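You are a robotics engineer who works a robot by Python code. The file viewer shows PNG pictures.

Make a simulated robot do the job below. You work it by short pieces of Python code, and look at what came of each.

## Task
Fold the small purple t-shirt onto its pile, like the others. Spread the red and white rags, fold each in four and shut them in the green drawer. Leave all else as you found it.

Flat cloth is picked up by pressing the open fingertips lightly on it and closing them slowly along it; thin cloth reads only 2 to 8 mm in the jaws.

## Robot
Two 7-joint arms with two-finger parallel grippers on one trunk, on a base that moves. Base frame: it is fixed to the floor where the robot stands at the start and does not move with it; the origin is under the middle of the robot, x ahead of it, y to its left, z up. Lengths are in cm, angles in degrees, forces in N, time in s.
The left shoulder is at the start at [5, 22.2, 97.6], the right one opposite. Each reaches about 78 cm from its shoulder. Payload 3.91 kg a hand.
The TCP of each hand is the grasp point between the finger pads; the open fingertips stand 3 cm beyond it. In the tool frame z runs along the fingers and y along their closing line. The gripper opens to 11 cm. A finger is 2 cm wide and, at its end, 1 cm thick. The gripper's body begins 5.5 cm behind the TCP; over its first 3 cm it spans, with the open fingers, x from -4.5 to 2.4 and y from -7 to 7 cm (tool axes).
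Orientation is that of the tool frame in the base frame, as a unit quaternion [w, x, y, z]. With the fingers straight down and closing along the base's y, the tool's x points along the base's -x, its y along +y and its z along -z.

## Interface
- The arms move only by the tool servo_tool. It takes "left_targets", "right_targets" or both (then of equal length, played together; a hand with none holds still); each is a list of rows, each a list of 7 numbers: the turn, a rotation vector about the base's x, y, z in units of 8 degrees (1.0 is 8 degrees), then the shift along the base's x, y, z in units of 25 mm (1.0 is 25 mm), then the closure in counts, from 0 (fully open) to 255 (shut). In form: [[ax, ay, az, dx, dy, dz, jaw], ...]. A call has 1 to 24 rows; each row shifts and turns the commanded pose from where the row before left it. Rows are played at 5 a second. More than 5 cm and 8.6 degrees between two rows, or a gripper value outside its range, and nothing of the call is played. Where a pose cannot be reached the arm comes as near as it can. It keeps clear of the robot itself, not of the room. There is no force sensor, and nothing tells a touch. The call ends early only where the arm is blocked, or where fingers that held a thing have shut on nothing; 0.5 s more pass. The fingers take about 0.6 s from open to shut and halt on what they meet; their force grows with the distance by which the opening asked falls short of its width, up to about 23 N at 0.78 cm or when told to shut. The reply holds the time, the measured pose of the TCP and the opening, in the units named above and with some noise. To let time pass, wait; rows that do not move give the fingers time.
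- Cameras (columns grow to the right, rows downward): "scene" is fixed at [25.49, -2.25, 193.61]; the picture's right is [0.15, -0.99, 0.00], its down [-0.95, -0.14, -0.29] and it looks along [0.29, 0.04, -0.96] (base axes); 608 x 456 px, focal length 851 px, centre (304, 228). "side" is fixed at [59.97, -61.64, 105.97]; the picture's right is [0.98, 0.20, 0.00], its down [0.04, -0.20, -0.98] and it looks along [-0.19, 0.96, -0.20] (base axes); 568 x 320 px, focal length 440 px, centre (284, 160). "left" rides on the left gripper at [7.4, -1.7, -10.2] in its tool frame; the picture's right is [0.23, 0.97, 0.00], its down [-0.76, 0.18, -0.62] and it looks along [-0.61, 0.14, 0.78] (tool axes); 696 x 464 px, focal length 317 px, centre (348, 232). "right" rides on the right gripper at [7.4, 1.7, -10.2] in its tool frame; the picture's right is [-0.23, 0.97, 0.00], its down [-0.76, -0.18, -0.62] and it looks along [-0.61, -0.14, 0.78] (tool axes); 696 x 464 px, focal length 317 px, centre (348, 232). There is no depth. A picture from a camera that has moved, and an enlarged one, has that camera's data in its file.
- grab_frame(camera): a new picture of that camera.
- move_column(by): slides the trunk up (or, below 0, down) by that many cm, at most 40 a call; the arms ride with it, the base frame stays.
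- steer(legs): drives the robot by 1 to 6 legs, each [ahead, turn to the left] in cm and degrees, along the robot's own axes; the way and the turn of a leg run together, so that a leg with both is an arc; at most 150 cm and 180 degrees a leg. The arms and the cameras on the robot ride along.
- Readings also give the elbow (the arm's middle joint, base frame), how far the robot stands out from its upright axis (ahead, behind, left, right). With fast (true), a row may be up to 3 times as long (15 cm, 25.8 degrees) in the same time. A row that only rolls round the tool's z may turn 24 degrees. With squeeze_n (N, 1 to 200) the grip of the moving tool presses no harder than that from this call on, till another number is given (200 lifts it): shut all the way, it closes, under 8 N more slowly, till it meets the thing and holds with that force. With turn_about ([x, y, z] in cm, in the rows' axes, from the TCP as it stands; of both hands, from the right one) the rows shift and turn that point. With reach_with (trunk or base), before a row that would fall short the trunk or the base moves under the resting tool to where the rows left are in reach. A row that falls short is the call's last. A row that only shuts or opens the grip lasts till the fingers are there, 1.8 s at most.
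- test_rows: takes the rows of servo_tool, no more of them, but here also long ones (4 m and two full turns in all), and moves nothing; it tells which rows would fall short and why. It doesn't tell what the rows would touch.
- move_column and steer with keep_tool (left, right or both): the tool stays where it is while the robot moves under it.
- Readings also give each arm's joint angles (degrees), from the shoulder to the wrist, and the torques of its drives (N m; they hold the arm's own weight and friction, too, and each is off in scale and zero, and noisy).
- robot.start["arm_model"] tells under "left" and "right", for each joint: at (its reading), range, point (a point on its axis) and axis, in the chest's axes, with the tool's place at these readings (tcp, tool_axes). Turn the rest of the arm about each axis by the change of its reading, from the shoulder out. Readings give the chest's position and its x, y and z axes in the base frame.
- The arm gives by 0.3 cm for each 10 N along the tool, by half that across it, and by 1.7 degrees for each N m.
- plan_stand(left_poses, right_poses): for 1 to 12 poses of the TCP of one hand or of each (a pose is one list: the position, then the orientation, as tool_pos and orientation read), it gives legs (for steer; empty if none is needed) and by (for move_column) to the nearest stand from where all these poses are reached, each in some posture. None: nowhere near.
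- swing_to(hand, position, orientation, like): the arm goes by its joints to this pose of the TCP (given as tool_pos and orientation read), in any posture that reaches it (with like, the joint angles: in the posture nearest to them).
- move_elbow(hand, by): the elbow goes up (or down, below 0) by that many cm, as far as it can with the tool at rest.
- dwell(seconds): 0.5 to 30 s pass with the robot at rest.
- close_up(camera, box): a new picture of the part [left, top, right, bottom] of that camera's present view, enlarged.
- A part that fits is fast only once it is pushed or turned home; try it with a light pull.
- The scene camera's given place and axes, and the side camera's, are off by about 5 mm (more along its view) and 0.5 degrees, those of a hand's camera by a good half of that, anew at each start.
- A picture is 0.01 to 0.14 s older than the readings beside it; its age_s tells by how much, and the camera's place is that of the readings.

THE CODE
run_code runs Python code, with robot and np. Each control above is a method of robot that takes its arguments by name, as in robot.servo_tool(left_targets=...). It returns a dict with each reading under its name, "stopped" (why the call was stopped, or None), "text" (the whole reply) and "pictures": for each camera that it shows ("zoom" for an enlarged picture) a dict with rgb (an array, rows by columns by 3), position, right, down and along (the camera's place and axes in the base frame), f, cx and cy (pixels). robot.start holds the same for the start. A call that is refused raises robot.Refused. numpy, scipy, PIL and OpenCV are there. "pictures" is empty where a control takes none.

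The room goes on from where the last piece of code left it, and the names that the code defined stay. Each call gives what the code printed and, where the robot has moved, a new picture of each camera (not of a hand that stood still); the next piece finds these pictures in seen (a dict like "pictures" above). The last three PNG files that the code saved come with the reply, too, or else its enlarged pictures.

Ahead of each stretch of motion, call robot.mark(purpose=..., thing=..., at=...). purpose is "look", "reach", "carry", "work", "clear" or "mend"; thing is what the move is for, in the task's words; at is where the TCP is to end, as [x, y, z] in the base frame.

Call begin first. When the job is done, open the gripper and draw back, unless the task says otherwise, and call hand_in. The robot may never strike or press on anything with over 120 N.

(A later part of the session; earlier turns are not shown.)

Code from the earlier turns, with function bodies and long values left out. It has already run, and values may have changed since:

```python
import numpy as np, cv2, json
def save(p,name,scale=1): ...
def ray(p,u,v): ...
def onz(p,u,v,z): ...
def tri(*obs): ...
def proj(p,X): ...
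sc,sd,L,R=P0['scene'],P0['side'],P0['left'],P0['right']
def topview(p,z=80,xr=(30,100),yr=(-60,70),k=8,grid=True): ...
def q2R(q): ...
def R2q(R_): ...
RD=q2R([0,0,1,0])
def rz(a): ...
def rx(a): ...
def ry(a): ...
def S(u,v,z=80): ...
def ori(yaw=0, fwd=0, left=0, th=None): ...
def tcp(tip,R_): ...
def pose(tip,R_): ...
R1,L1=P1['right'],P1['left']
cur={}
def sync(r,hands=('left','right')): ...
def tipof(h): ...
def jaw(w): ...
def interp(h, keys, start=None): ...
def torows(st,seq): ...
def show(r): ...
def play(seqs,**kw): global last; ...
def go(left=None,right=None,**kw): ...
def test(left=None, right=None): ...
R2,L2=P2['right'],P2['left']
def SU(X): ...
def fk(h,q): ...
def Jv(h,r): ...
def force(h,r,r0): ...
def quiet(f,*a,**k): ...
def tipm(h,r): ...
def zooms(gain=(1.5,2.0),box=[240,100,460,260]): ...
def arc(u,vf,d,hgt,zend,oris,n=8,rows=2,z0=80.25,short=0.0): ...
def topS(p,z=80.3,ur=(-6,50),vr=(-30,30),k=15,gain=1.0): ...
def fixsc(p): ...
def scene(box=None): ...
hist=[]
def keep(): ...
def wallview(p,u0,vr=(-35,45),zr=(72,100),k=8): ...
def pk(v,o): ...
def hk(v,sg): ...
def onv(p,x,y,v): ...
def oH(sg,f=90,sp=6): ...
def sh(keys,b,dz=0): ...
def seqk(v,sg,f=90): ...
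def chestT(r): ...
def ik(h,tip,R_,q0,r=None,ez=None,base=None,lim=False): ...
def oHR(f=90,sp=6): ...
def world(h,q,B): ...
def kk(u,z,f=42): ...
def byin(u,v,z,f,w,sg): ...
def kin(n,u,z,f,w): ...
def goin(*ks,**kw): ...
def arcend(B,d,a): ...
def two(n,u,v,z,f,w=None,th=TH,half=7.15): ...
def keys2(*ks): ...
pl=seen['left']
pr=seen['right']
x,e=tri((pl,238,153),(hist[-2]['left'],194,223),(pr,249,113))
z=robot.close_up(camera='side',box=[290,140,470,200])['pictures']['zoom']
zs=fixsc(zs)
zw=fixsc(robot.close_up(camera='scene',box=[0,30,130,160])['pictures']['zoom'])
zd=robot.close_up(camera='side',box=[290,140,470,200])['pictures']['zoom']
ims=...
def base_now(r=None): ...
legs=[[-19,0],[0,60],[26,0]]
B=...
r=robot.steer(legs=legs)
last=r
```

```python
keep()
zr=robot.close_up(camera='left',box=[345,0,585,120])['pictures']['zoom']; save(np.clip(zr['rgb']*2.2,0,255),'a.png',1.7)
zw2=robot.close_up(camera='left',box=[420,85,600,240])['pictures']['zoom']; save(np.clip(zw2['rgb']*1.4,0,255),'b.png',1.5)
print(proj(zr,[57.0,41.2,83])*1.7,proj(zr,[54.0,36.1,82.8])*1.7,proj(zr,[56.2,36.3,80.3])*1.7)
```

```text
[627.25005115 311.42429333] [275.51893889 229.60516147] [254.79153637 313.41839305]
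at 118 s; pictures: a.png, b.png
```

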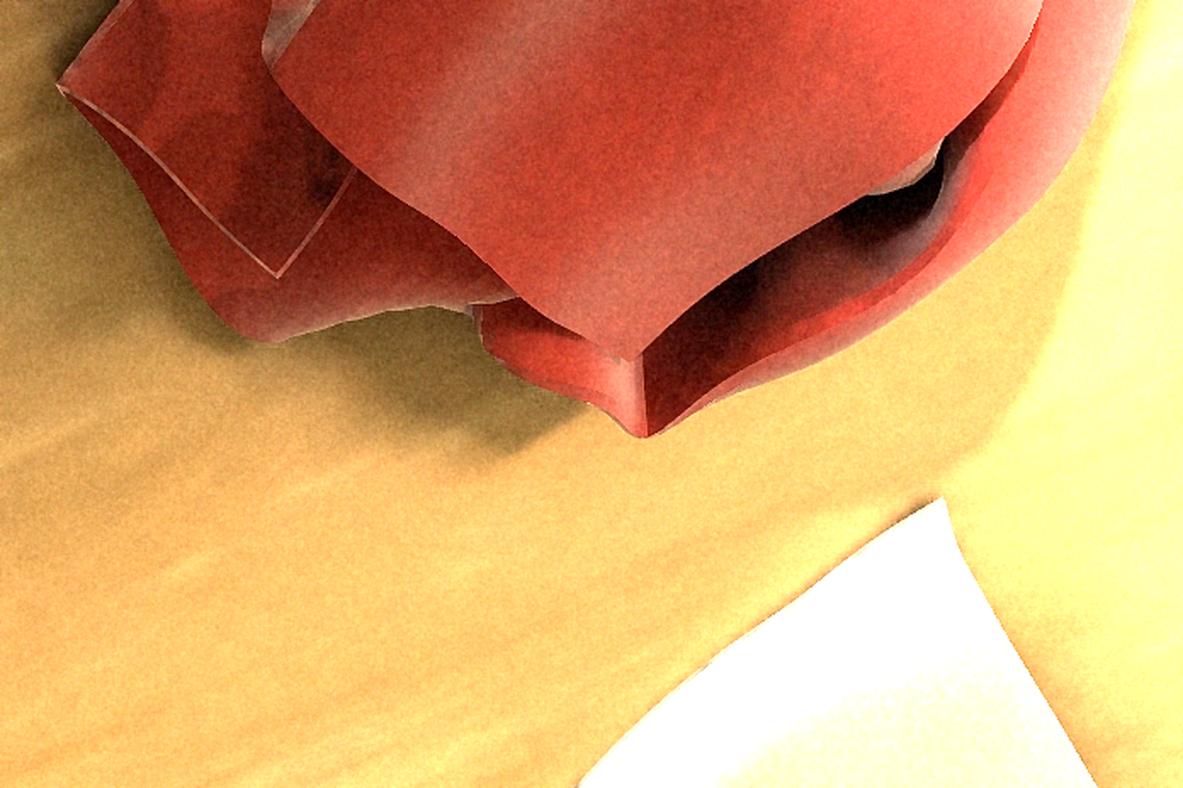

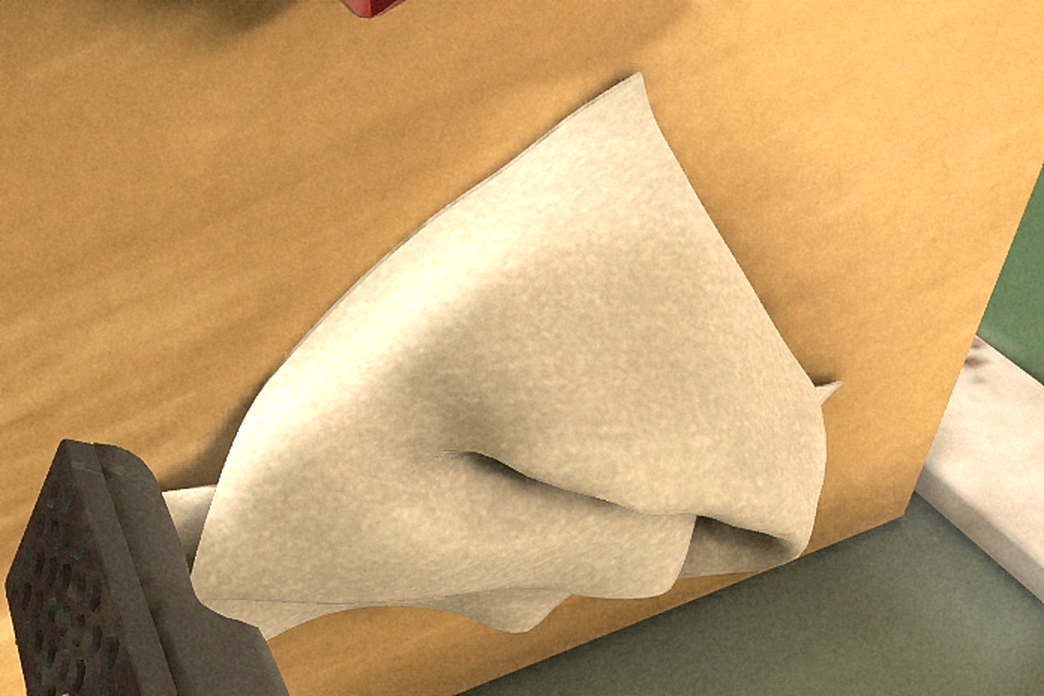

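```python
def edge3(pa,ptsa,pb,poly):
    poly=np.array(poly,float); dense=np.vstack([np.linspace(poly[i],poly[i+1],40) for i in range(len(poly)-1)])
    out=[]
    for a in ptsa:
        best=min((tri((pa,*a),(pb,*b)) for b in dense),key=lambda t:sum(t[1]))
        out.append(best); print('  ',best)
    return out
A_=lambda l,s_:[(x/s_,y/s_) for x,y in l]
print('C1',tri((zr,638/1.7,357/1.7),(zs,165/1.6,153/1.6),(zd,418/2,310/2)),tri((zr,638/1.7,357/1.7),(L,480+405/4.83,130+580/4.83)),tri((zr,638/1.7,357/1.7),(L1,576+535/6,465/6)))
print('C2',tri((zr,278/1.7,277/1.7),(zs,345/1.6,308/1.6),(zd,333/2,342/2)))
print('ridge tip',tri((zr,645/1.7,435/1.7),(zs,165/1.6,93/1.6),(L1,576+437/6,607/6)))
print('edge a');edge3(zr,A_([(580,330),(520,297),(430,218),(355,168),(275,75)],1.7),zd,A_([(418,310),(380,305),(345,310),(310,295),(283,291),(262,310)],2))
print('edge b');edge3(zr,A_([(690,305),(730,275),(800,232),(870,195)],1.7),L,[(480+x/4.83,130+y/4.83) for x,y in [(405,580),(520,577),(600,583),(690,582),(720,555)]])
print('C2 e1');edge3(zr,A_([(200,205),(130,135),(60,88)],1.7),zd,A_([(333,342),(322,370),(290,385),(268,398),(262,428)],2))
print('C2 e2');edge3(zr,A_([(320,220),(355,170)],1.7),zs,A_([(345,308),(280,338),(240,360)],1.6))
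```

```text
C1 (array([57.17, 41.15, 83.21]), [0.41, 0.15, 0.56]) (array([54.76, 40.  , 85.17]), [1.45, 1.45]) (array([57.78, 41.39, 82.98]), [0.01, 0.01])
C2 (array([54.18, 35.99, 82.93]), [0.35, 0.09, 0.34])
ridge tip (array([59.18, 41.73, 82.81]), [0.11, 0.22, 0.14])
edge a
   (array([56.8 , 40.34, 83.15]), [0.1, 0.1])
   (array([55.94, 39.35, 83.39]), [0.0, 0.0])
   (array([54.32, 38.04, 83.52]), [0.0, 0.0])
   (array([53.03, 36.82, 84.24]), [0.0, 0.0])
   (array([51.67, 35.96, 84.16]), [0.0, 0.0])
edge b
   (array([55.77, 41.93, 83.21]), [1.21, 1.21])
   (array([56.59, 43.48, 81.7 ]), [1.07, 1.07])
   (array([58.24, 46.5 , 78.82]), [0.85, 0.85])
   (array([60.25, 50.13, 75.4 ]), [0.64, 0.64])
C2 e1
   (array([53.62, 35.3 , 82.03]), [0.0, 0.0])
   (array([52.63, 34.63, 81.51]), [0.01, 0.01])
   (array([51.86, 33.88, 81.16]), [0.0, 0.0])
C2 e2
   (array([53.19, 36.08, 84.86]), [0.0, 0.0])
   (array([52.88, 36.69, 84.62]), [0.0, 0.0])
at 118 s; pictures: none, as the robot has not moved
```

```python
def W(x,y,z): return np.array([x,y,z],float)
def ow(yaw=0,fwd=0,left=0): return ori(yaw,fwd,left,th=0)
lk=[(8,W(55.0,41.6,91),ow(0),6.0),(3,W(55.4,41.6,88),ow(0),6.0)]
t=test(lk+[(0,W(55.4,41.6,82.8),ow(0),6)])
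if 'every row' in t['text']:
    robot.mark(purpose='reach',thing='red rag, top corner',at=[55.4,41.6,85.9])
    r=go(left=lk)
    zr2=robot.close_up(camera='left',box=[200,20,520,260])['pictures']['zoom']; save(np.clip(zr2['rgb']*1.7,0,255),'a.png',1.7)
```

```text
every row is in reach
t 120.7 stopped None chest z 97.56
  left tip [55.43 41.7  88.02] err [0.02 0.09 0.02] 0.3 w 6.07 q [108.7, 21.0, -89.5, 95.3, 108.0, -95.4, 43.0] tau [11.96, 1.54, 5.68, -1.29, -0.19, 0.16, -0.12] elb [33.3, 59.9, 106.7]
  right tip [66.5  22.22 93.93] err [0.05 0.03 0.01] 0.0 w 5.02 q [133.2, 55.5, -107.1, 112.7, -62.7, 82.5, -60.5] tau [6.93, -3.1, 3.8, -3.24, 0.03, -0.34, 0.01] elb [62.7, -12.1, 109.8]
at 121 s; pictures: scene, left, side, a.png
```

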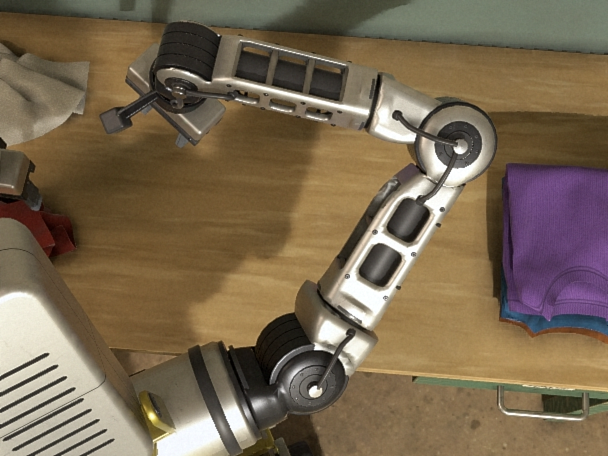

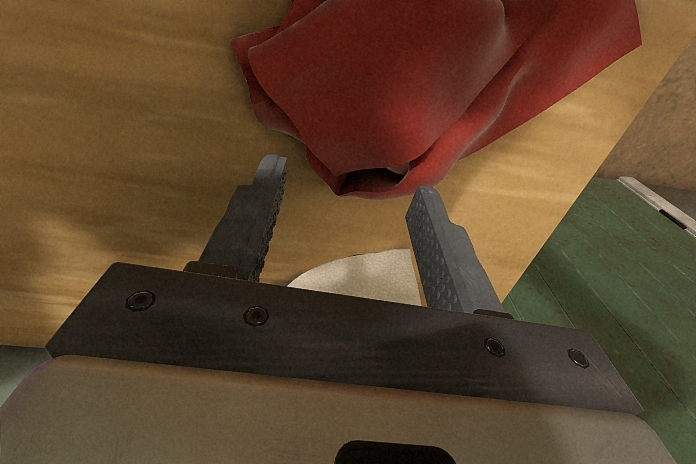

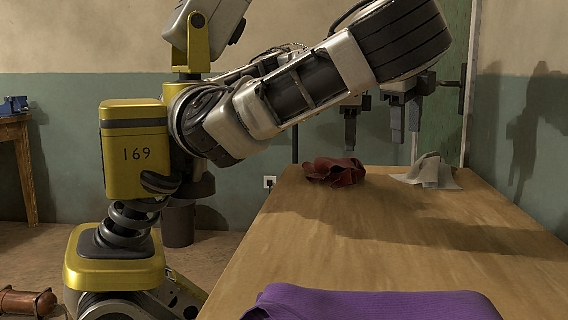

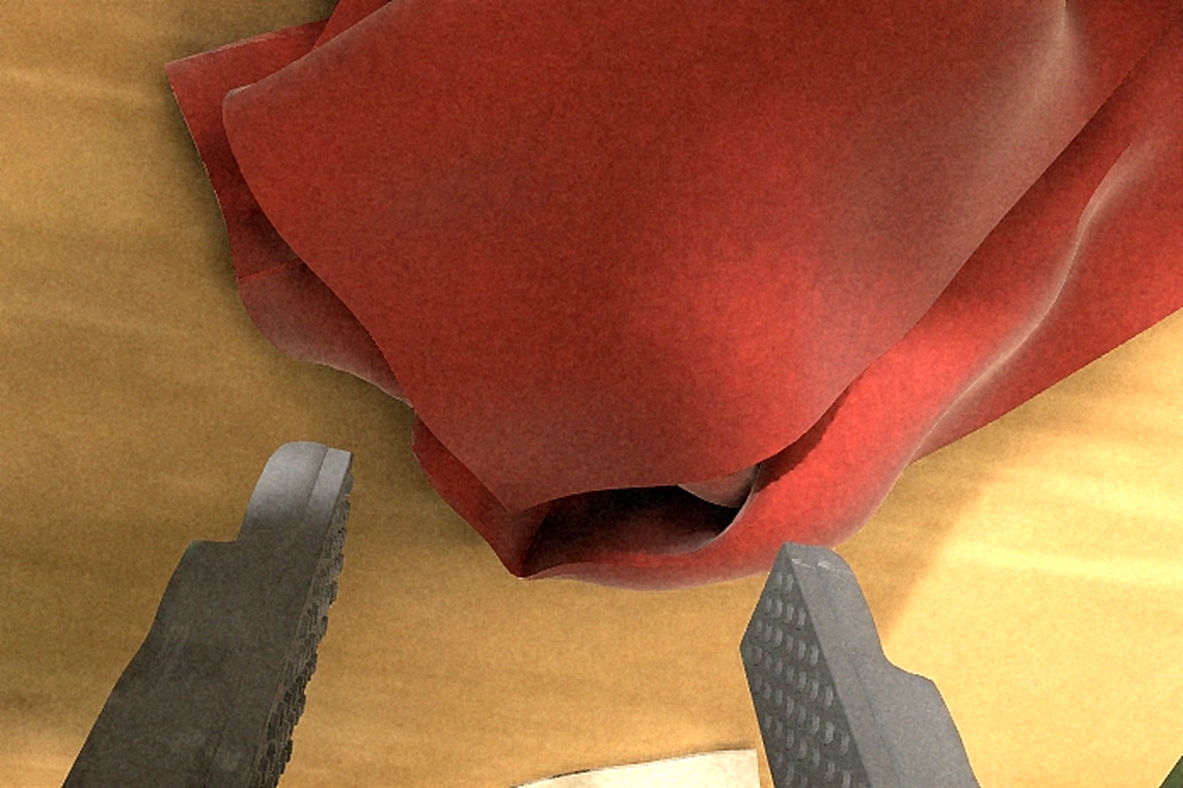

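```python
keep()
print('C1',tri((zr,638/1.7,357/1.7),(zr2,512/1.7,512/1.7),(L1,576+535/6,465/6)))
print('C2',tri((zr,278/1.7,277/1.7),(zr2,238/1.7,279/1.7)))
print('edge b');edge3(zr,A_([(665,328),(690,305),(730,275),(800,232),(870,195),(945,135)],1.7),zr2,A_([(512,512),(560,497),(610,488),(680,484),(755,465),(800,438),(850,385)],1.7))
print('edge a');edge3(zr,A_([(580,330),(520,297),(430,218),(355,168)],1.7),zr2,A_([(512,512),(470,470),(415,412),(370,330),(300,258),(245,180),(222,110)],1.7))
print('rim');edge3(zr,A_([(700,405),(780,375),(880,325)],1.7),zr2,A_([(522,577),(600,585),(680,589),(770,575),(860,530)],1.7))
print('C4',onz(seen['left'],641,44,80.2),onz(seen['left'],641,44,82),proj(zd,onz(seen['left'],641,44,80.2))*2)
z=robot.close_up(camera='left',box=[440,0,696,190])['pictures']['zoom']; save(np.clip(z['rgb']*1.8,0,255),'a.png',1.5)
```

```text
C1 (array([57.8 , 41.44, 82.93]), [0.02, 0.03, 0.03])
C2 (array([54.55, 36.02, 82.89]), [0.03, 0.03])
edge b
   (array([57.59, 41.91, 82.82]), [0.0, 0.0])
   (array([57.33, 42.25, 82.92]), [0.0, 0.0])
   (array([56.96, 42.71, 83.17]), [0.0, 0.0])
   (array([56.3 , 43.29, 83.94]), [0.0, 0.0])
   (array([55.76, 43.81, 84.65]), [0.0, 0.0])
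   (array([55.25, 44.65, 84.85]), [0.0, 0.0])
edge a
   (array([56.95, 40.41, 83.1 ]), [0.0, 0.0])
   (array([55.89, 39.31, 83.49]), [0.01, 0.01])
   (array([54.18, 37.92, 83.82]), [0.0, 0.0])
   (array([53.02, 36.81, 84.26]), [0.0, 0.0])
rim
   (array([59.97, 43.32, 81.52]), [0.0, 0.0])
   (array([58.83, 43.64, 83.26]), [0.0, 0.0])
   (array([58.22, 44.78, 83.91]), [0.0, 0.0])
C4 [47.00738665 57.09948551 80.2       ] [47.08814363 55.63451293 82.        ] [206.82595243 281.53232234]
at 121 s; pictures: a.png
```

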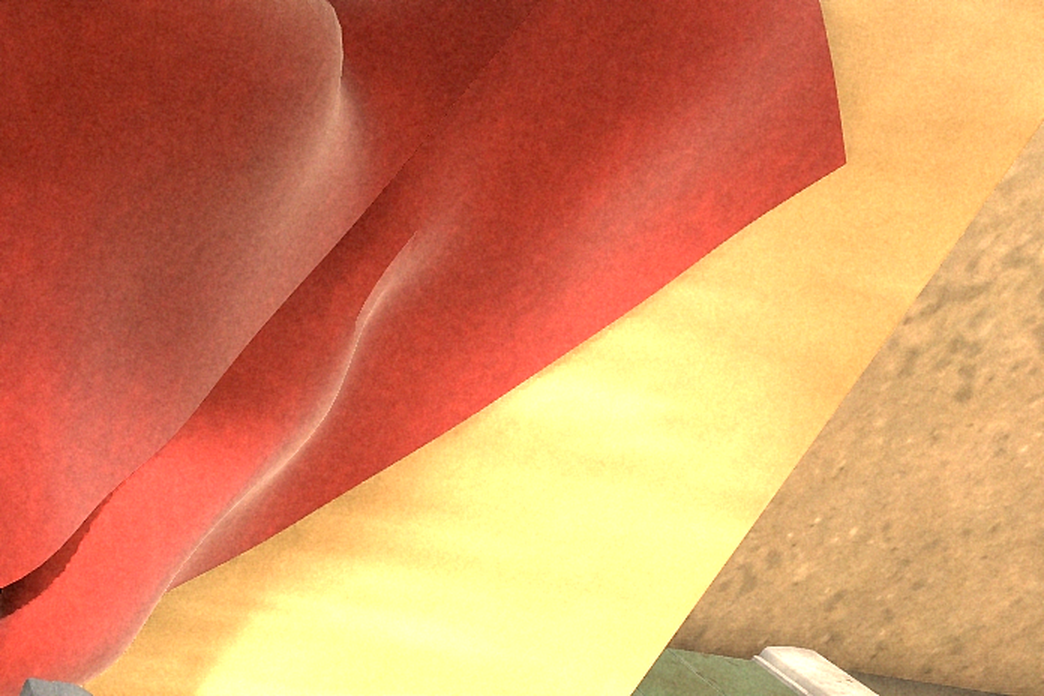

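```python
def oN(az,lean=0,side=0):
    # tool y points along az; lean>0: fingers point toward +y side (that finger is higher); side>0: fingers point toward tool -x (away from the camera)
    return rz(az-90)*rx(lean)*ry(-side)*RD
R_=oN(47,-12); n_=R_.apply([0,1,0]); print(n_)
c0=W(57.05,43.3,82.6)-n_*2.1
lk=[(6,c0+W(0,0,4),R_,4.2),(4,c0,R_,4.2)]
lk2=[(7,W(55.3,41.4,83.5),R_,0.6),(2,None,None,0)]
t=test(lk)
if 'every row' in t['text']:
    r=quiet(go,left=lk)
    z=robot.close_up(camera='left',box=[200,60,500,280])['pictures']['zoom']; save(np.clip(z['rgb']*1.8,0,255),'a.png',1.4)
```

```text
[ 0.66709506  0.71537187 -0.20791169]
every row is in reach
at 123 s; pictures: scene, left, side, a.png
```

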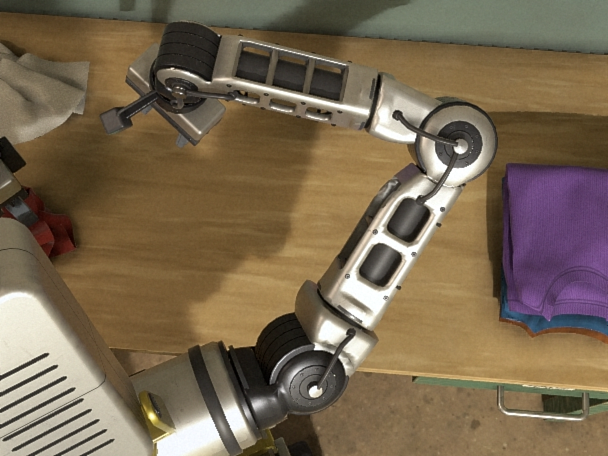

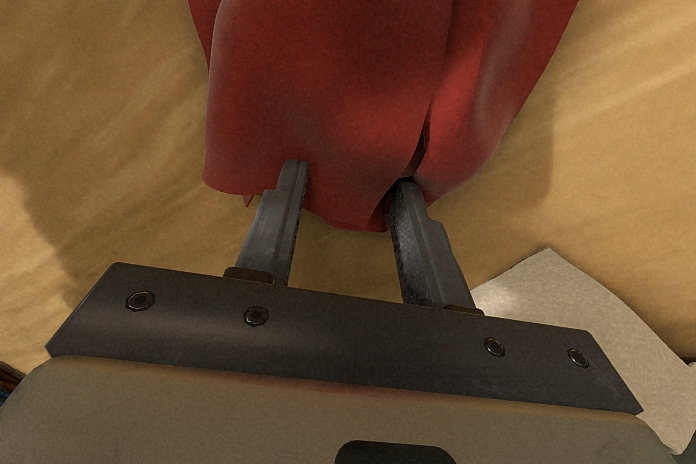

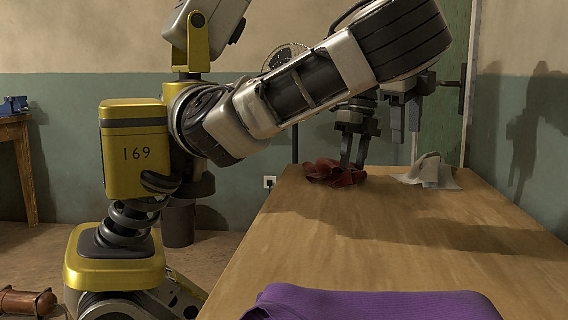

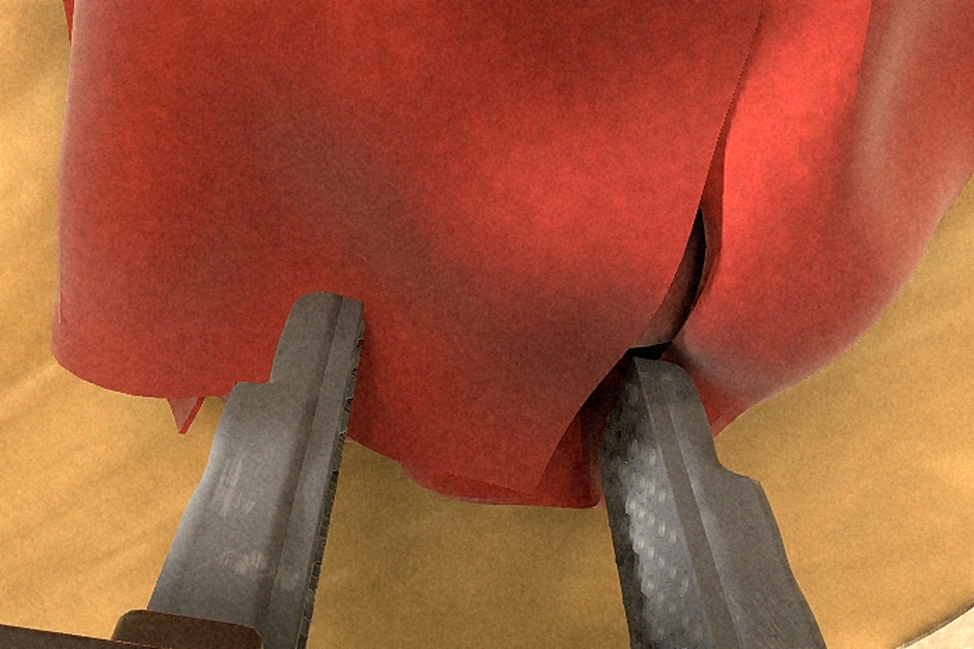

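```python
keep()
robot.mark(purpose='work',thing='red rag, pinch the corner and lift',at=[54.5,42.5,93])
r=go(left=[(7,W(55.2,41.3,83.3),R_,0.6),(2,None,None,0),(5,W(54.5,42.5,90),oN(50,0),0)])
z=robot.close_up(camera='left',box=[150,0,550,280])['pictures']['zoom']; save(np.clip(z['rgb']*1.8,0,255),'a.png',1.4)
z=robot.close_up(camera='side',box=[280,110,420,200])['pictures']['zoom']; save(np.clip(z['rgb']*1.8,0,255),'c.png',1.8)
```

```text
t 127.6 stopped None chest z 97.68
  left tip [54.51 42.59 90.01] err [0.02 0.07 0.01] 0.4 w 0.26 q [106.8, 22.5, -83.7, 95.6, 106.9, -101.1, 3.3] tau [11.81, 0.7, 5.39, -0.91, -0.19, 0.14, -0.11] elb [32.8, 60.5, 106.0]
  right tip [66.5  22.21 93.93] err [0.05 0.02 0.01] 0.0 w 5.02 q [133.1, 55.6, -107.2, 112.9, -62.8, 82.3, -60.4] tau [7.17, -3.04, 3.82, -3.27, 0.02, -0.35, -0.01] elb [62.7, -12.1, 109.8]
at 128 s; pictures: scene, left, side, a.png, c.png
```

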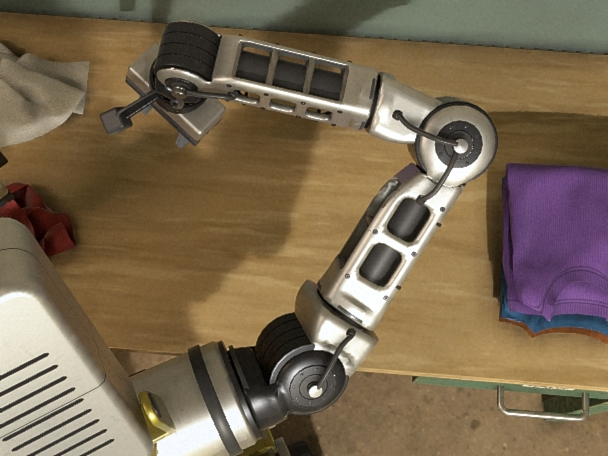

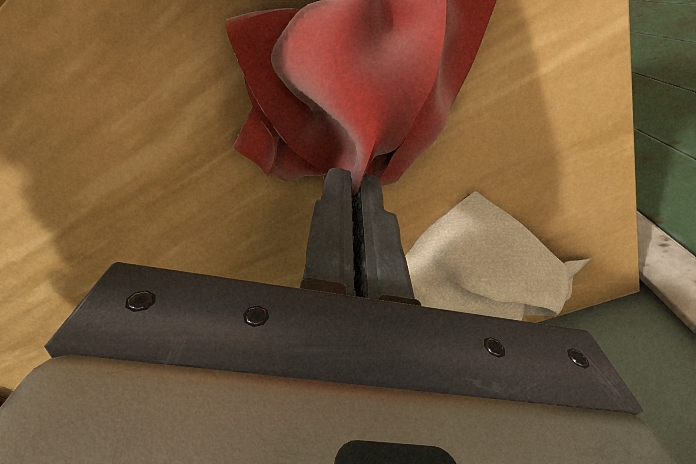

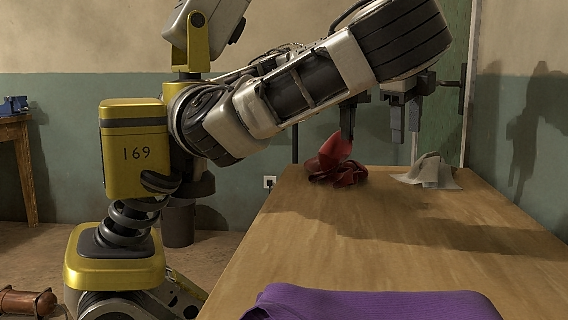

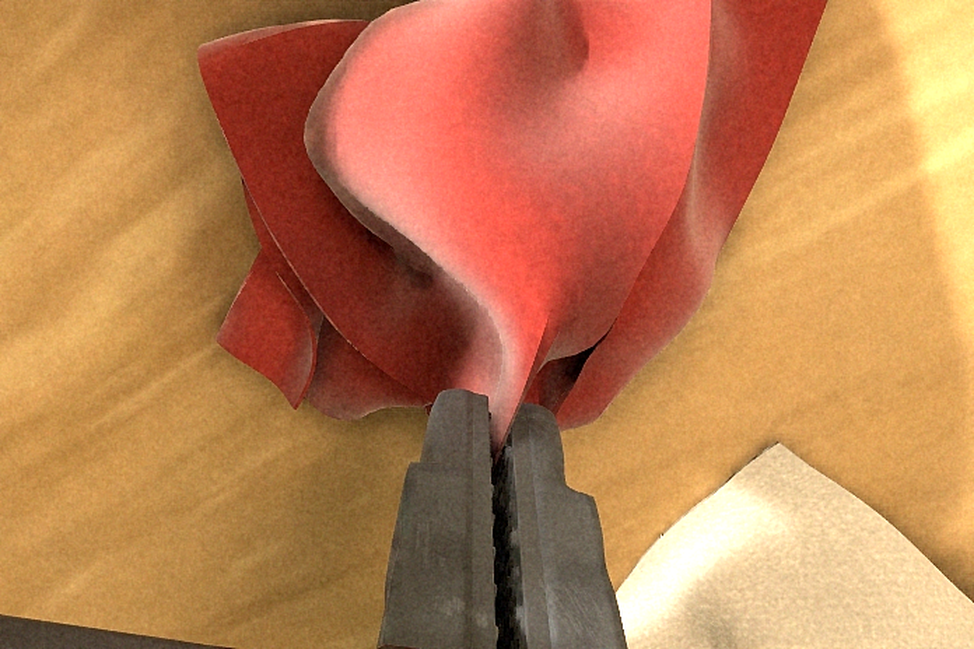

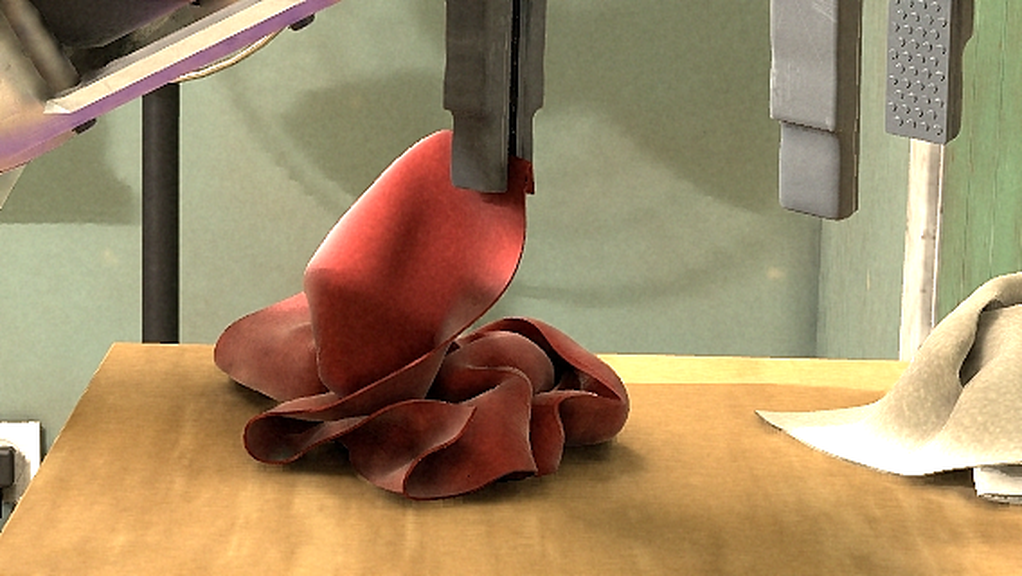

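```python
keep()
RR=oN(129,15)
lk=[(7,W(50.5,52,90.5),oN(70,0),0),(7,None,None,None)]
rk=[(9,W(54.5,31.5,91),oN(110,12),3.6),(5,W(52.7,35.6,86.5),RR,3.6)]
t=test(left=[lk[0],lk[0]],right=rk)
if 'every row' in t['text']:
    robot.mark(purpose='reach',thing='red rag, second corner',at=[52.7,35.6,84.6])
    r=go(left=lk,right=rk)
    zR=robot.close_up(camera='right',box=[180,20,520,270])['pictures']['zoom']; save(np.clip(zR['rgb']*1.9,0,255),'a.png',1.6)
    zS=robot.close_up(camera='side',box=[280,110,420,200])['pictures']['zoom']; save(np.clip(zS['rgb']*1.8,0,255),'c.png',1.8)
```

```text
every row is in reach
t 131.0 stopped None chest z 97.72
  left tip [50.55 52.09 90.5 ] err [0.04 0.08 0.  ] 0.3 w 0.26 q [107.9, 38.7, -85.2, 99.6, 106.5, -103.1, 11.1] tau [11.73, -0.34, 5.67, -1.4, -0.18, 0.12, -0.14] elb [25.7, 64.9, 105.4]
  right tip [52.73 35.67 86.48] err [ 0.03  0.06 -0.02] 0.2 w 3.72 q [114.2, 26.5, -97.2, 109.9, -64.2, 71.9, -106.6] tau [9.17, 0.54, 4.23, -2.32, 0.17, -0.29, 0.04] elb [66.0, 4.0, 108.8]
at 131 s; pictures: scene, right, left, side, a.png, c.png
```

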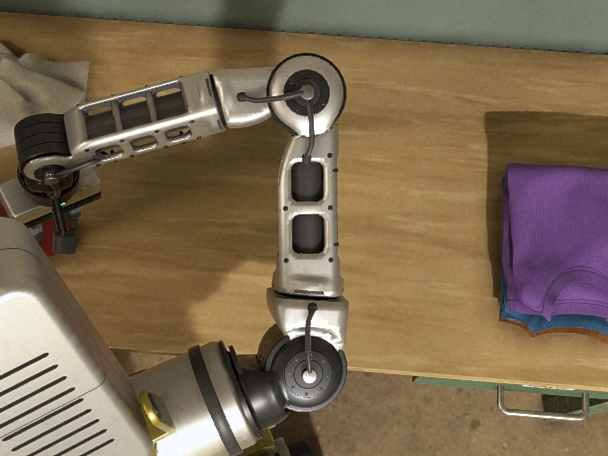

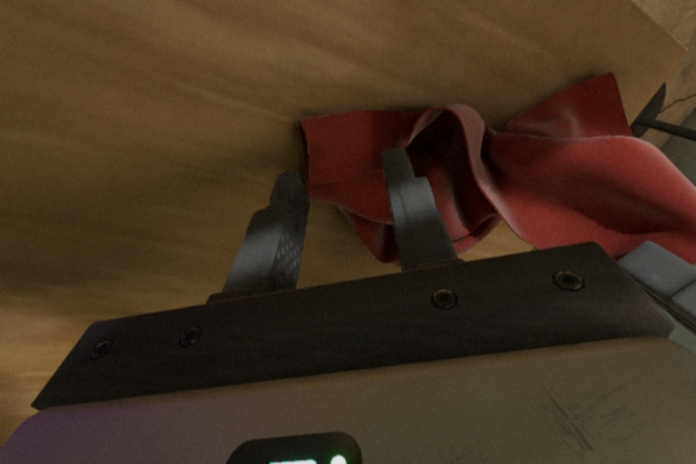

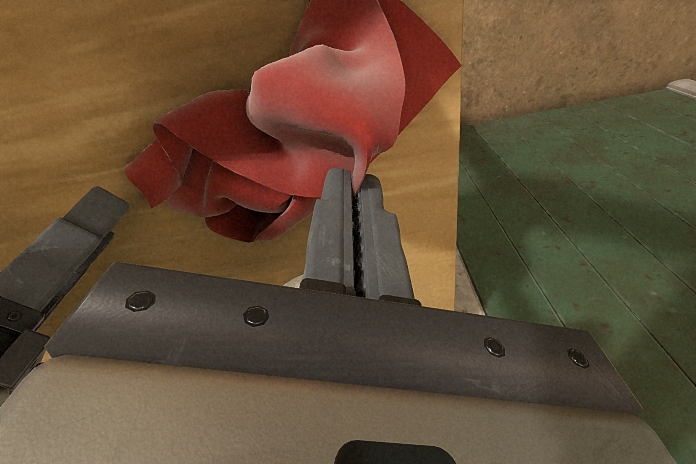

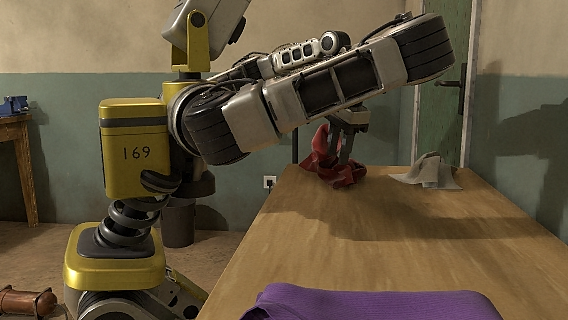

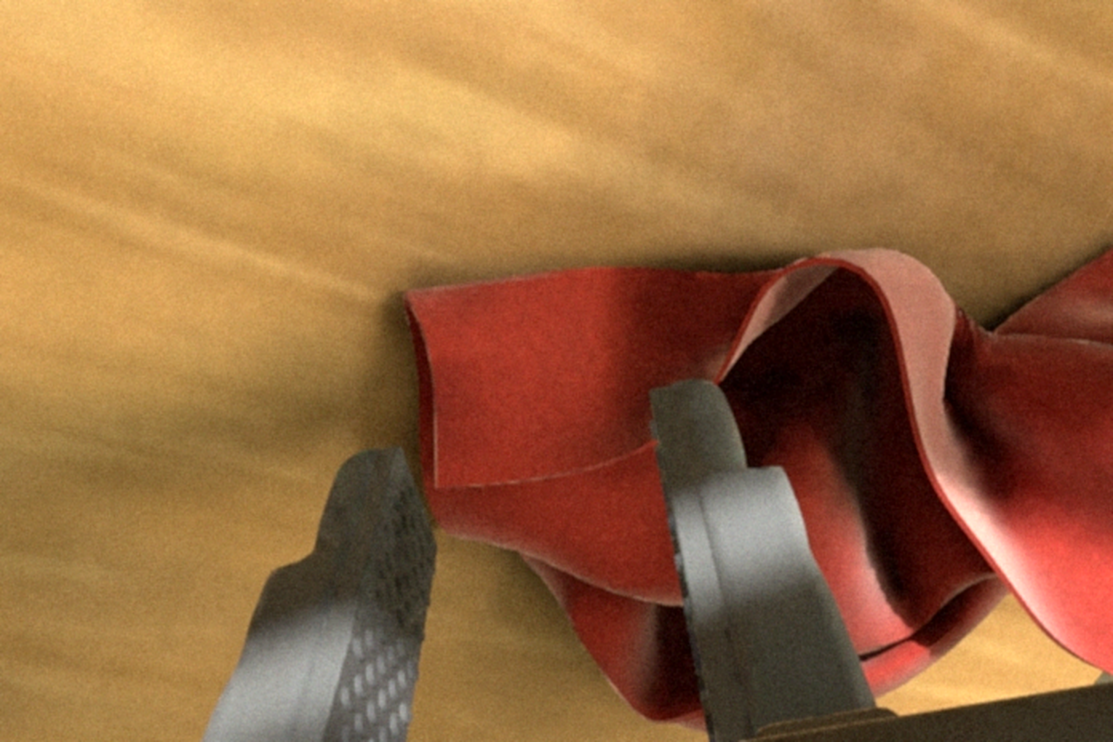

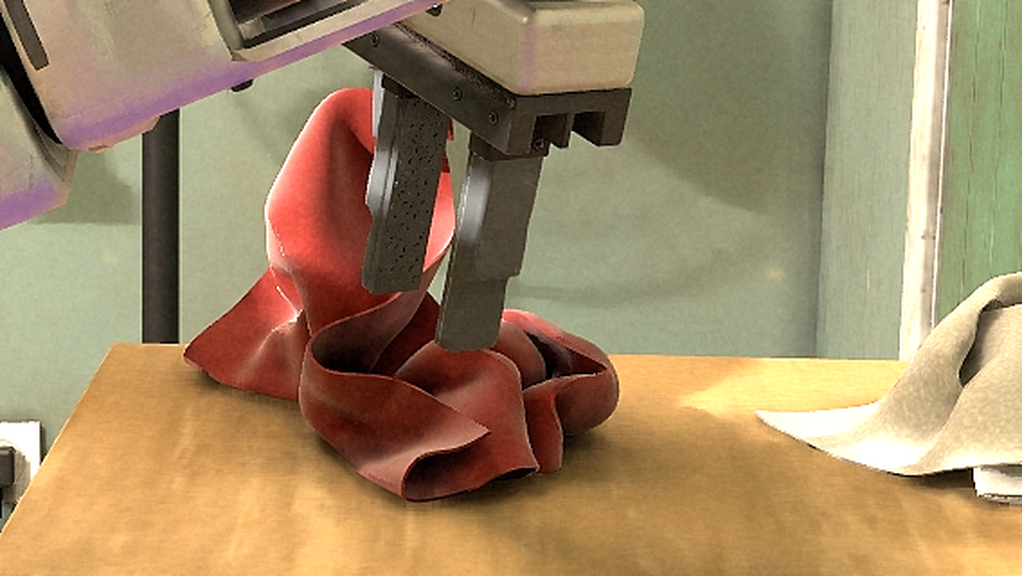

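```python
keep()
c2,e=tri((zR,436/1.6,488/1.6),(zS,490/1.8,430/1.8),(seen['left'],150,207));print(c2,e)
e1=edge3(zR,A_([(435,430),(432,370),(422,325)],1.6),zS,A_([(490,430),(460,447),(430,453),(410,468),(403,490)],1.8))
e2=edge3(zR,A_([(500,484),(570,472),(640,448)],1.6),zS,A_([(490,430),(440,402),(395,378),(330,370)],1.8))
```

```text
[55.04 35.37 82.22] [0.06, 0.24, 0.29]
   (array([54.02, 35.07, 81.63]), [0.01, 0.01])
   (array([52.94, 34.63, 81.38]), [0.0, 0.0])
   (array([52.27, 34.22, 80.97]), [0.0, 0.0])
   (array([54.62, 36.78, 81.82]), [0.0, 0.0])
   (array([53.88, 38.14, 81.82]), [0.01, 0.01])
   (array([52.78, 39.24, 82.1 ]), [0.01, 0.01])
at 131 s; pictures: none, as the robot has not moved
```

```python
RR=oN(112,14); n_=RR.apply([0,1,0])
c0=W(53.9,34.25,80.85)+n_*1.8; print(c0)
rk=[(3,c0+W(0,0,2.2),RR,3.6),(3,c0,RR,3.6),(7,W(52.95,36.55,81.6),RR,0.6),(2,None,None,0),(5,W(53,33.5,87.5),oN(112,8),0)]
robot.mark(purpose='work',thing='red rag, pinch the second corner',at=[53,33.5,90.5])
r=go(right=rk)
zR=robot.close_up(camera='right',box=[180,20,520,270])['pictures']['zoom']; save(np.clip(zR['rgb']*1.9,0,255),'a.png',1.3)
zS=robot.close_up(camera='side',box=[280,110,420,200])['pictures']['zoom']; save(np.clip(zS['rgb']*1.8,0,255),'c.png',1.8)
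```

```text
[53.24573748 35.86935656 81.28545941]
t 141.2 stopped None chest z 97.66
  left tip [50.56 52.09 90.49] err [ 0.05  0.08 -0.01] 0.3 w 0.26 q [107.9, 38.7, -85.1, 99.5, 106.6, -103.1, 11.1] tau [11.89, 0.07, 5.49, -1.01, -0.1, 0.13, -0.15] elb [25.7, 64.9, 105.3]
  right tip [53.02 33.51 87.51] err [0.03 0.02 0.01] 0.2 w 0.19 q [121.4, 25.2, -100.5, 112.1, -62.5, 75.1, -87.5] tau [7.99, 0.51, 3.7, -2.86, 0.0, -0.2, 0.01] elb [64.5, 3.9, 111.8]
at 141 s; pictures: scene, right, side, a.png, c.png
```

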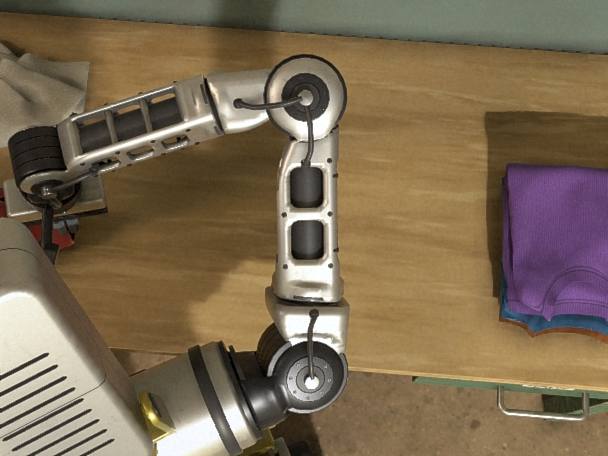

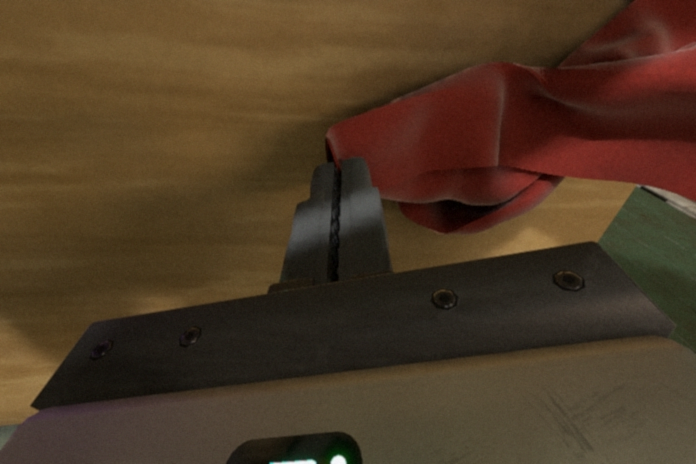

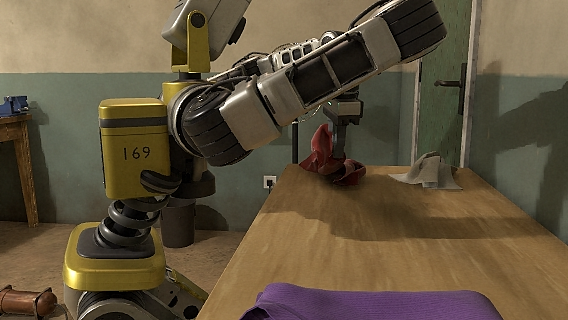

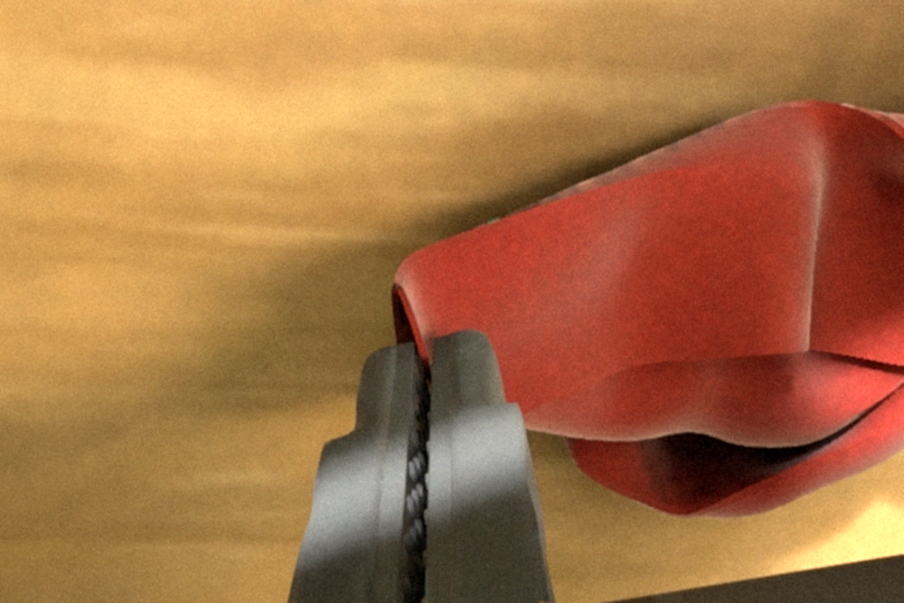

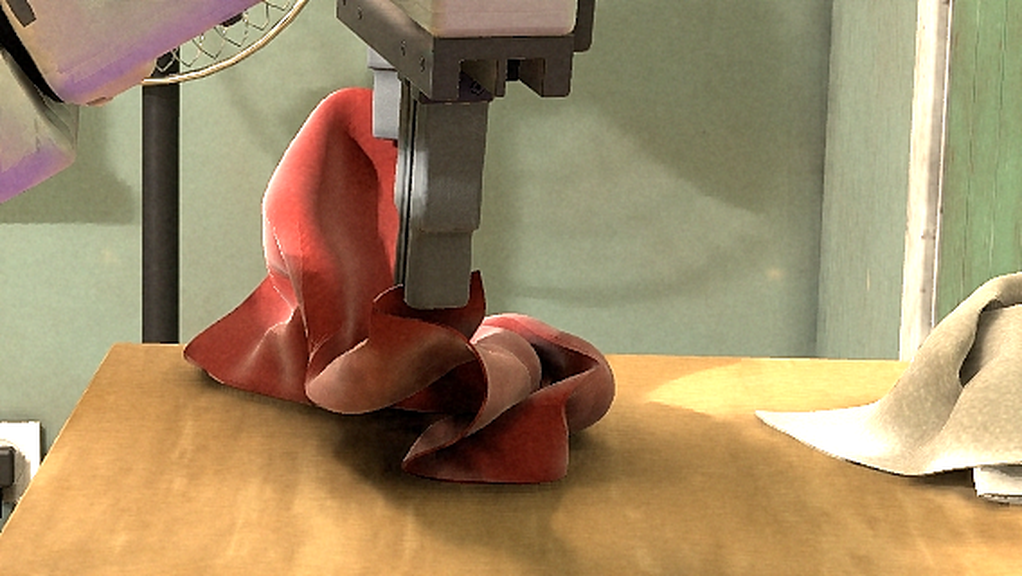

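```python
keep()
def pair(n,c,az,half,f=0,tilt=0,w=None,yl=0,yr=0):
    # hands either side of c; az: forward direction
    d=rz(az).apply([0,half,0])
    return (n,np.array(c)+d,ori(yl,f,-tilt,th=az),w),(n,np.array(c)-d,ori(yr,f,tilt,th=az),w)
def pairs(*ks):
    k=[pair(*a) for a in ks]; return [a[0] for a in k],[a[1] for a in k]
lk,rk=pairs((5,W(53,42,97),12,10.3,8,4),(5,W(55,40,107),22,11,20,4),(5,W(56.5,38,116),32,11.2,32,4))
t=test(lk,rk)
if 'every row' in t['text']:
    robot.mark(purpose='work',thing='red rag, lift it to spread',at=list(tcp(lk[-1][1],lk[-1][2])))
    r=go(left=lk,right=rk)
    zS=robot.close_up(camera='side',box=[220,10,460,200])['pictures']['zoom']; save(np.clip(zS['rgb']*1.8,0,255),'c.png',1.8)
```

```text
every row is in reach
t 144.8 stopped None chest z 97.67
  left tip [ 50.57  47.54 116.03] err [0.01 0.02 0.03] 0.3 w 0.24 q [142.1, 30.4, -82.2, 88.2, 109.0, -105.3, 64.3] tau [8.19, 0.11, 4.02, -2.57, -0.56, 0.38, -0.13] elb [21.6, 58.0, 118.9]
  right tip [ 62.47  28.5  116.02] err [0.02 0.01 0.01] 0.4 w 0.19 q [146.8, 30.4, -88.9, 88.2, -67.3, 101.2, -117.0] tau [6.4, -0.82, 2.45, -4.02, -0.6, -0.42, 0.01] elb [58.0, -3.2, 120.0]
at 146 s; pictures: scene, right, left, side, c.png
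```

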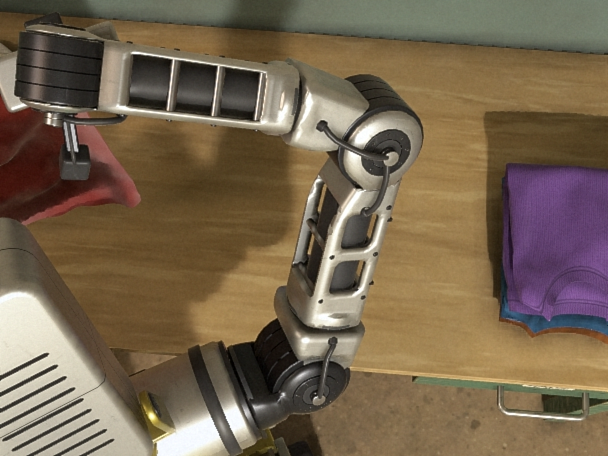

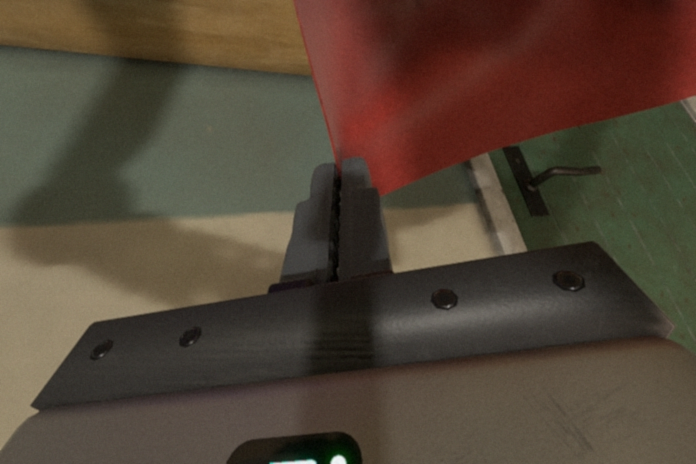

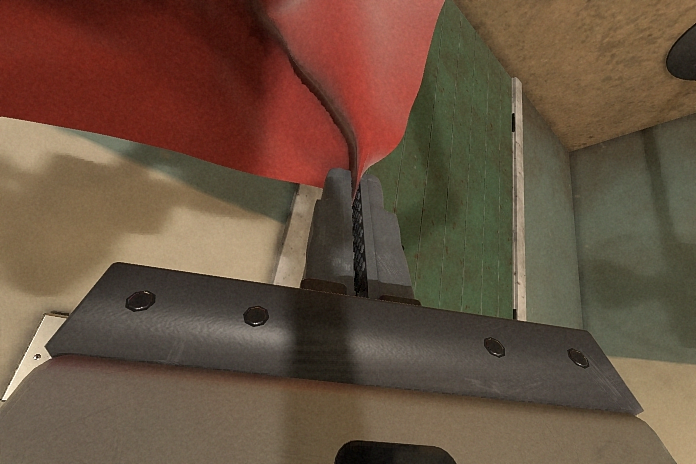

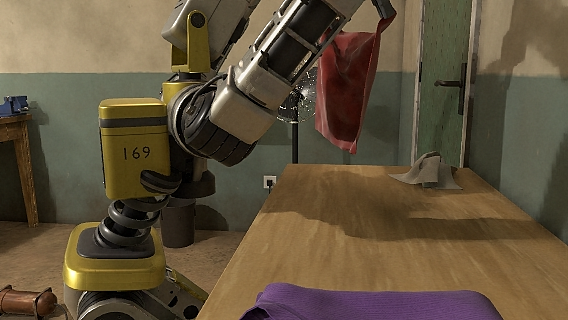

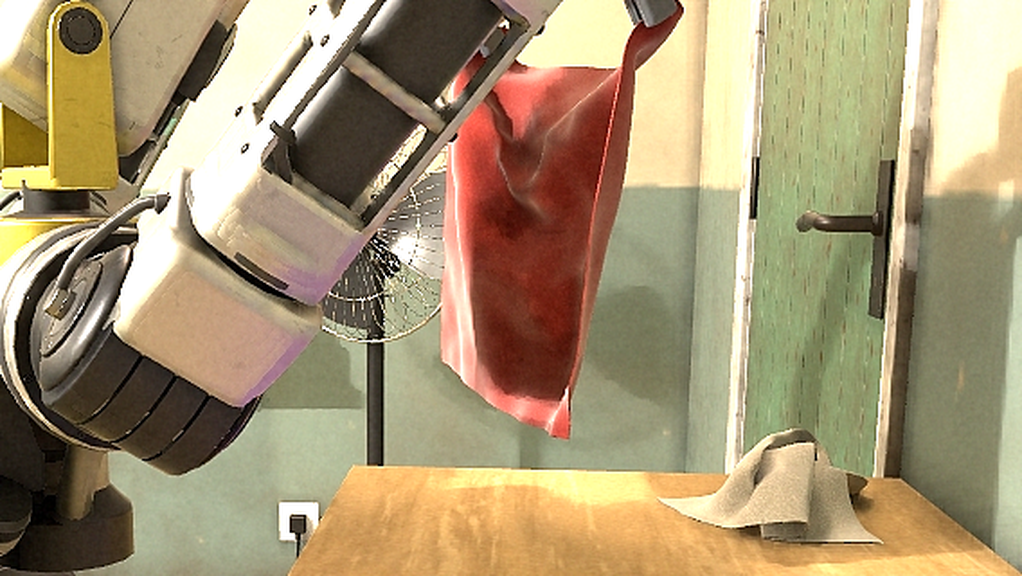

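```python
keep()
pl,pr=seen['left'],seen['right']
top=edge3(pl,[(290,183),(230,167),(150,146),(70,127),(0,117)],zS,A_([(520,65),(560,68),(590,70),(620,68)],1.8))
top2=edge3(pr,[(420,183),(480,157),(560,130),(690,98)],zS,A_([(520,65),(560,68),(590,70),(620,68),(660,45),(683,12)],1.8))
scn=fixsc(seen['scene'])
print('bottom R',tri((scn,141,204),(zS,570/1.8,437/1.8)))
def onplane(p,x,y,P0,n):
    o,d=ray(p,x,y); return o+d*((np.array(P0)-o)@n)/(d@n)
nf=rz(32).apply([1,0,0])
for uv in ((441,362),(570,437),(560,68),(620,68)): print(uv,onplane(zS,uv[0]/1.8,uv[1]/1.8,[55.5,37.4,0],nf).round(1))
print(tipof('left'),tipof('right'))
```

```text
(array([ 56.09,  47.46, 114.34]), [0.0, 0.0])
   (array([ 58.66,  44.49, 114.03]), [0.0, 0.0])
   (array([ 60.11,  40.38, 114.11]), [0.36, 0.36])
   (array([ 60.3 ,  37.02, 114.41]), [0.95, 0.95])
   (array([ 60.43,  34.77, 114.79]), [1.5, 1.5])
   (array([ 63.06,  33.28, 115.48]), [0.0, 0.0])
   (array([ 61.68,  36.86, 114.48]), [0.01, 0.01])
   (array([ 59.53,  41.27, 113.84]), [0.01, 0.01])
   (array([ 55.78,  46.31, 114.28]), [0.0, 0.0])
bottom R (array([57.26, 24.45, 89.39]), [0.51, 0.51])
(441, 362) [45.7 53.1 90.3]
(570, 437) [57.5 34.2 87.7]
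(560, 68) [ 55.8  36.9 113.6]
(620, 68) [ 60.   30.3 113. ]
[ 50.56490424  47.49813868 116.        ] [ 62.43509576  28.50186132 116.        ]
at 146 s; pictures: none, as the robot has not moved
```

```python
robot.mark(purpose='carry',thing='red rag, to the free part of the table',at=list(tcp(S(2,10.75,110),ori(0,20))))
r=robot.steer(legs=[[-10,-38]]); last=r; sync(r); show(r); print(base_now(),[SU(tipof(h)) for h in cur])
```

```text
t 148.9 stopped None chest z 97.68
  left tip [ 54.22  20.95 116.01] err [0. 0. 0.] 0.0 w 0.26 q [141.9, 30.5, -82.0, 88.1, 109.0, -105.2, 63.9] tau [7.75, 0.28, 3.88, -2.67, -0.72, 0.45, -0.25] elb [38.3, 47.3, 118.8]
  right tip [ 51.54  -1.31 116.02] err [0. 0. 0.] 0.0 w 0.19 q [146.7, 30.4, -88.8, 88.1, -67.3, 101.2, -117.1] tau [6.49, -0.72, 2.71, -4.11, -0.52, -0.35, 0.01] elb [28.2, -23.1, 120.0]
(12.96, 14.49, -6.8457314832224325, 97.68) [array([ 12.46,  19.41, 116.01]), array([  8.39,  -2.65, 116.02])]
at 149 s; pictures: scene, right, left, side
```

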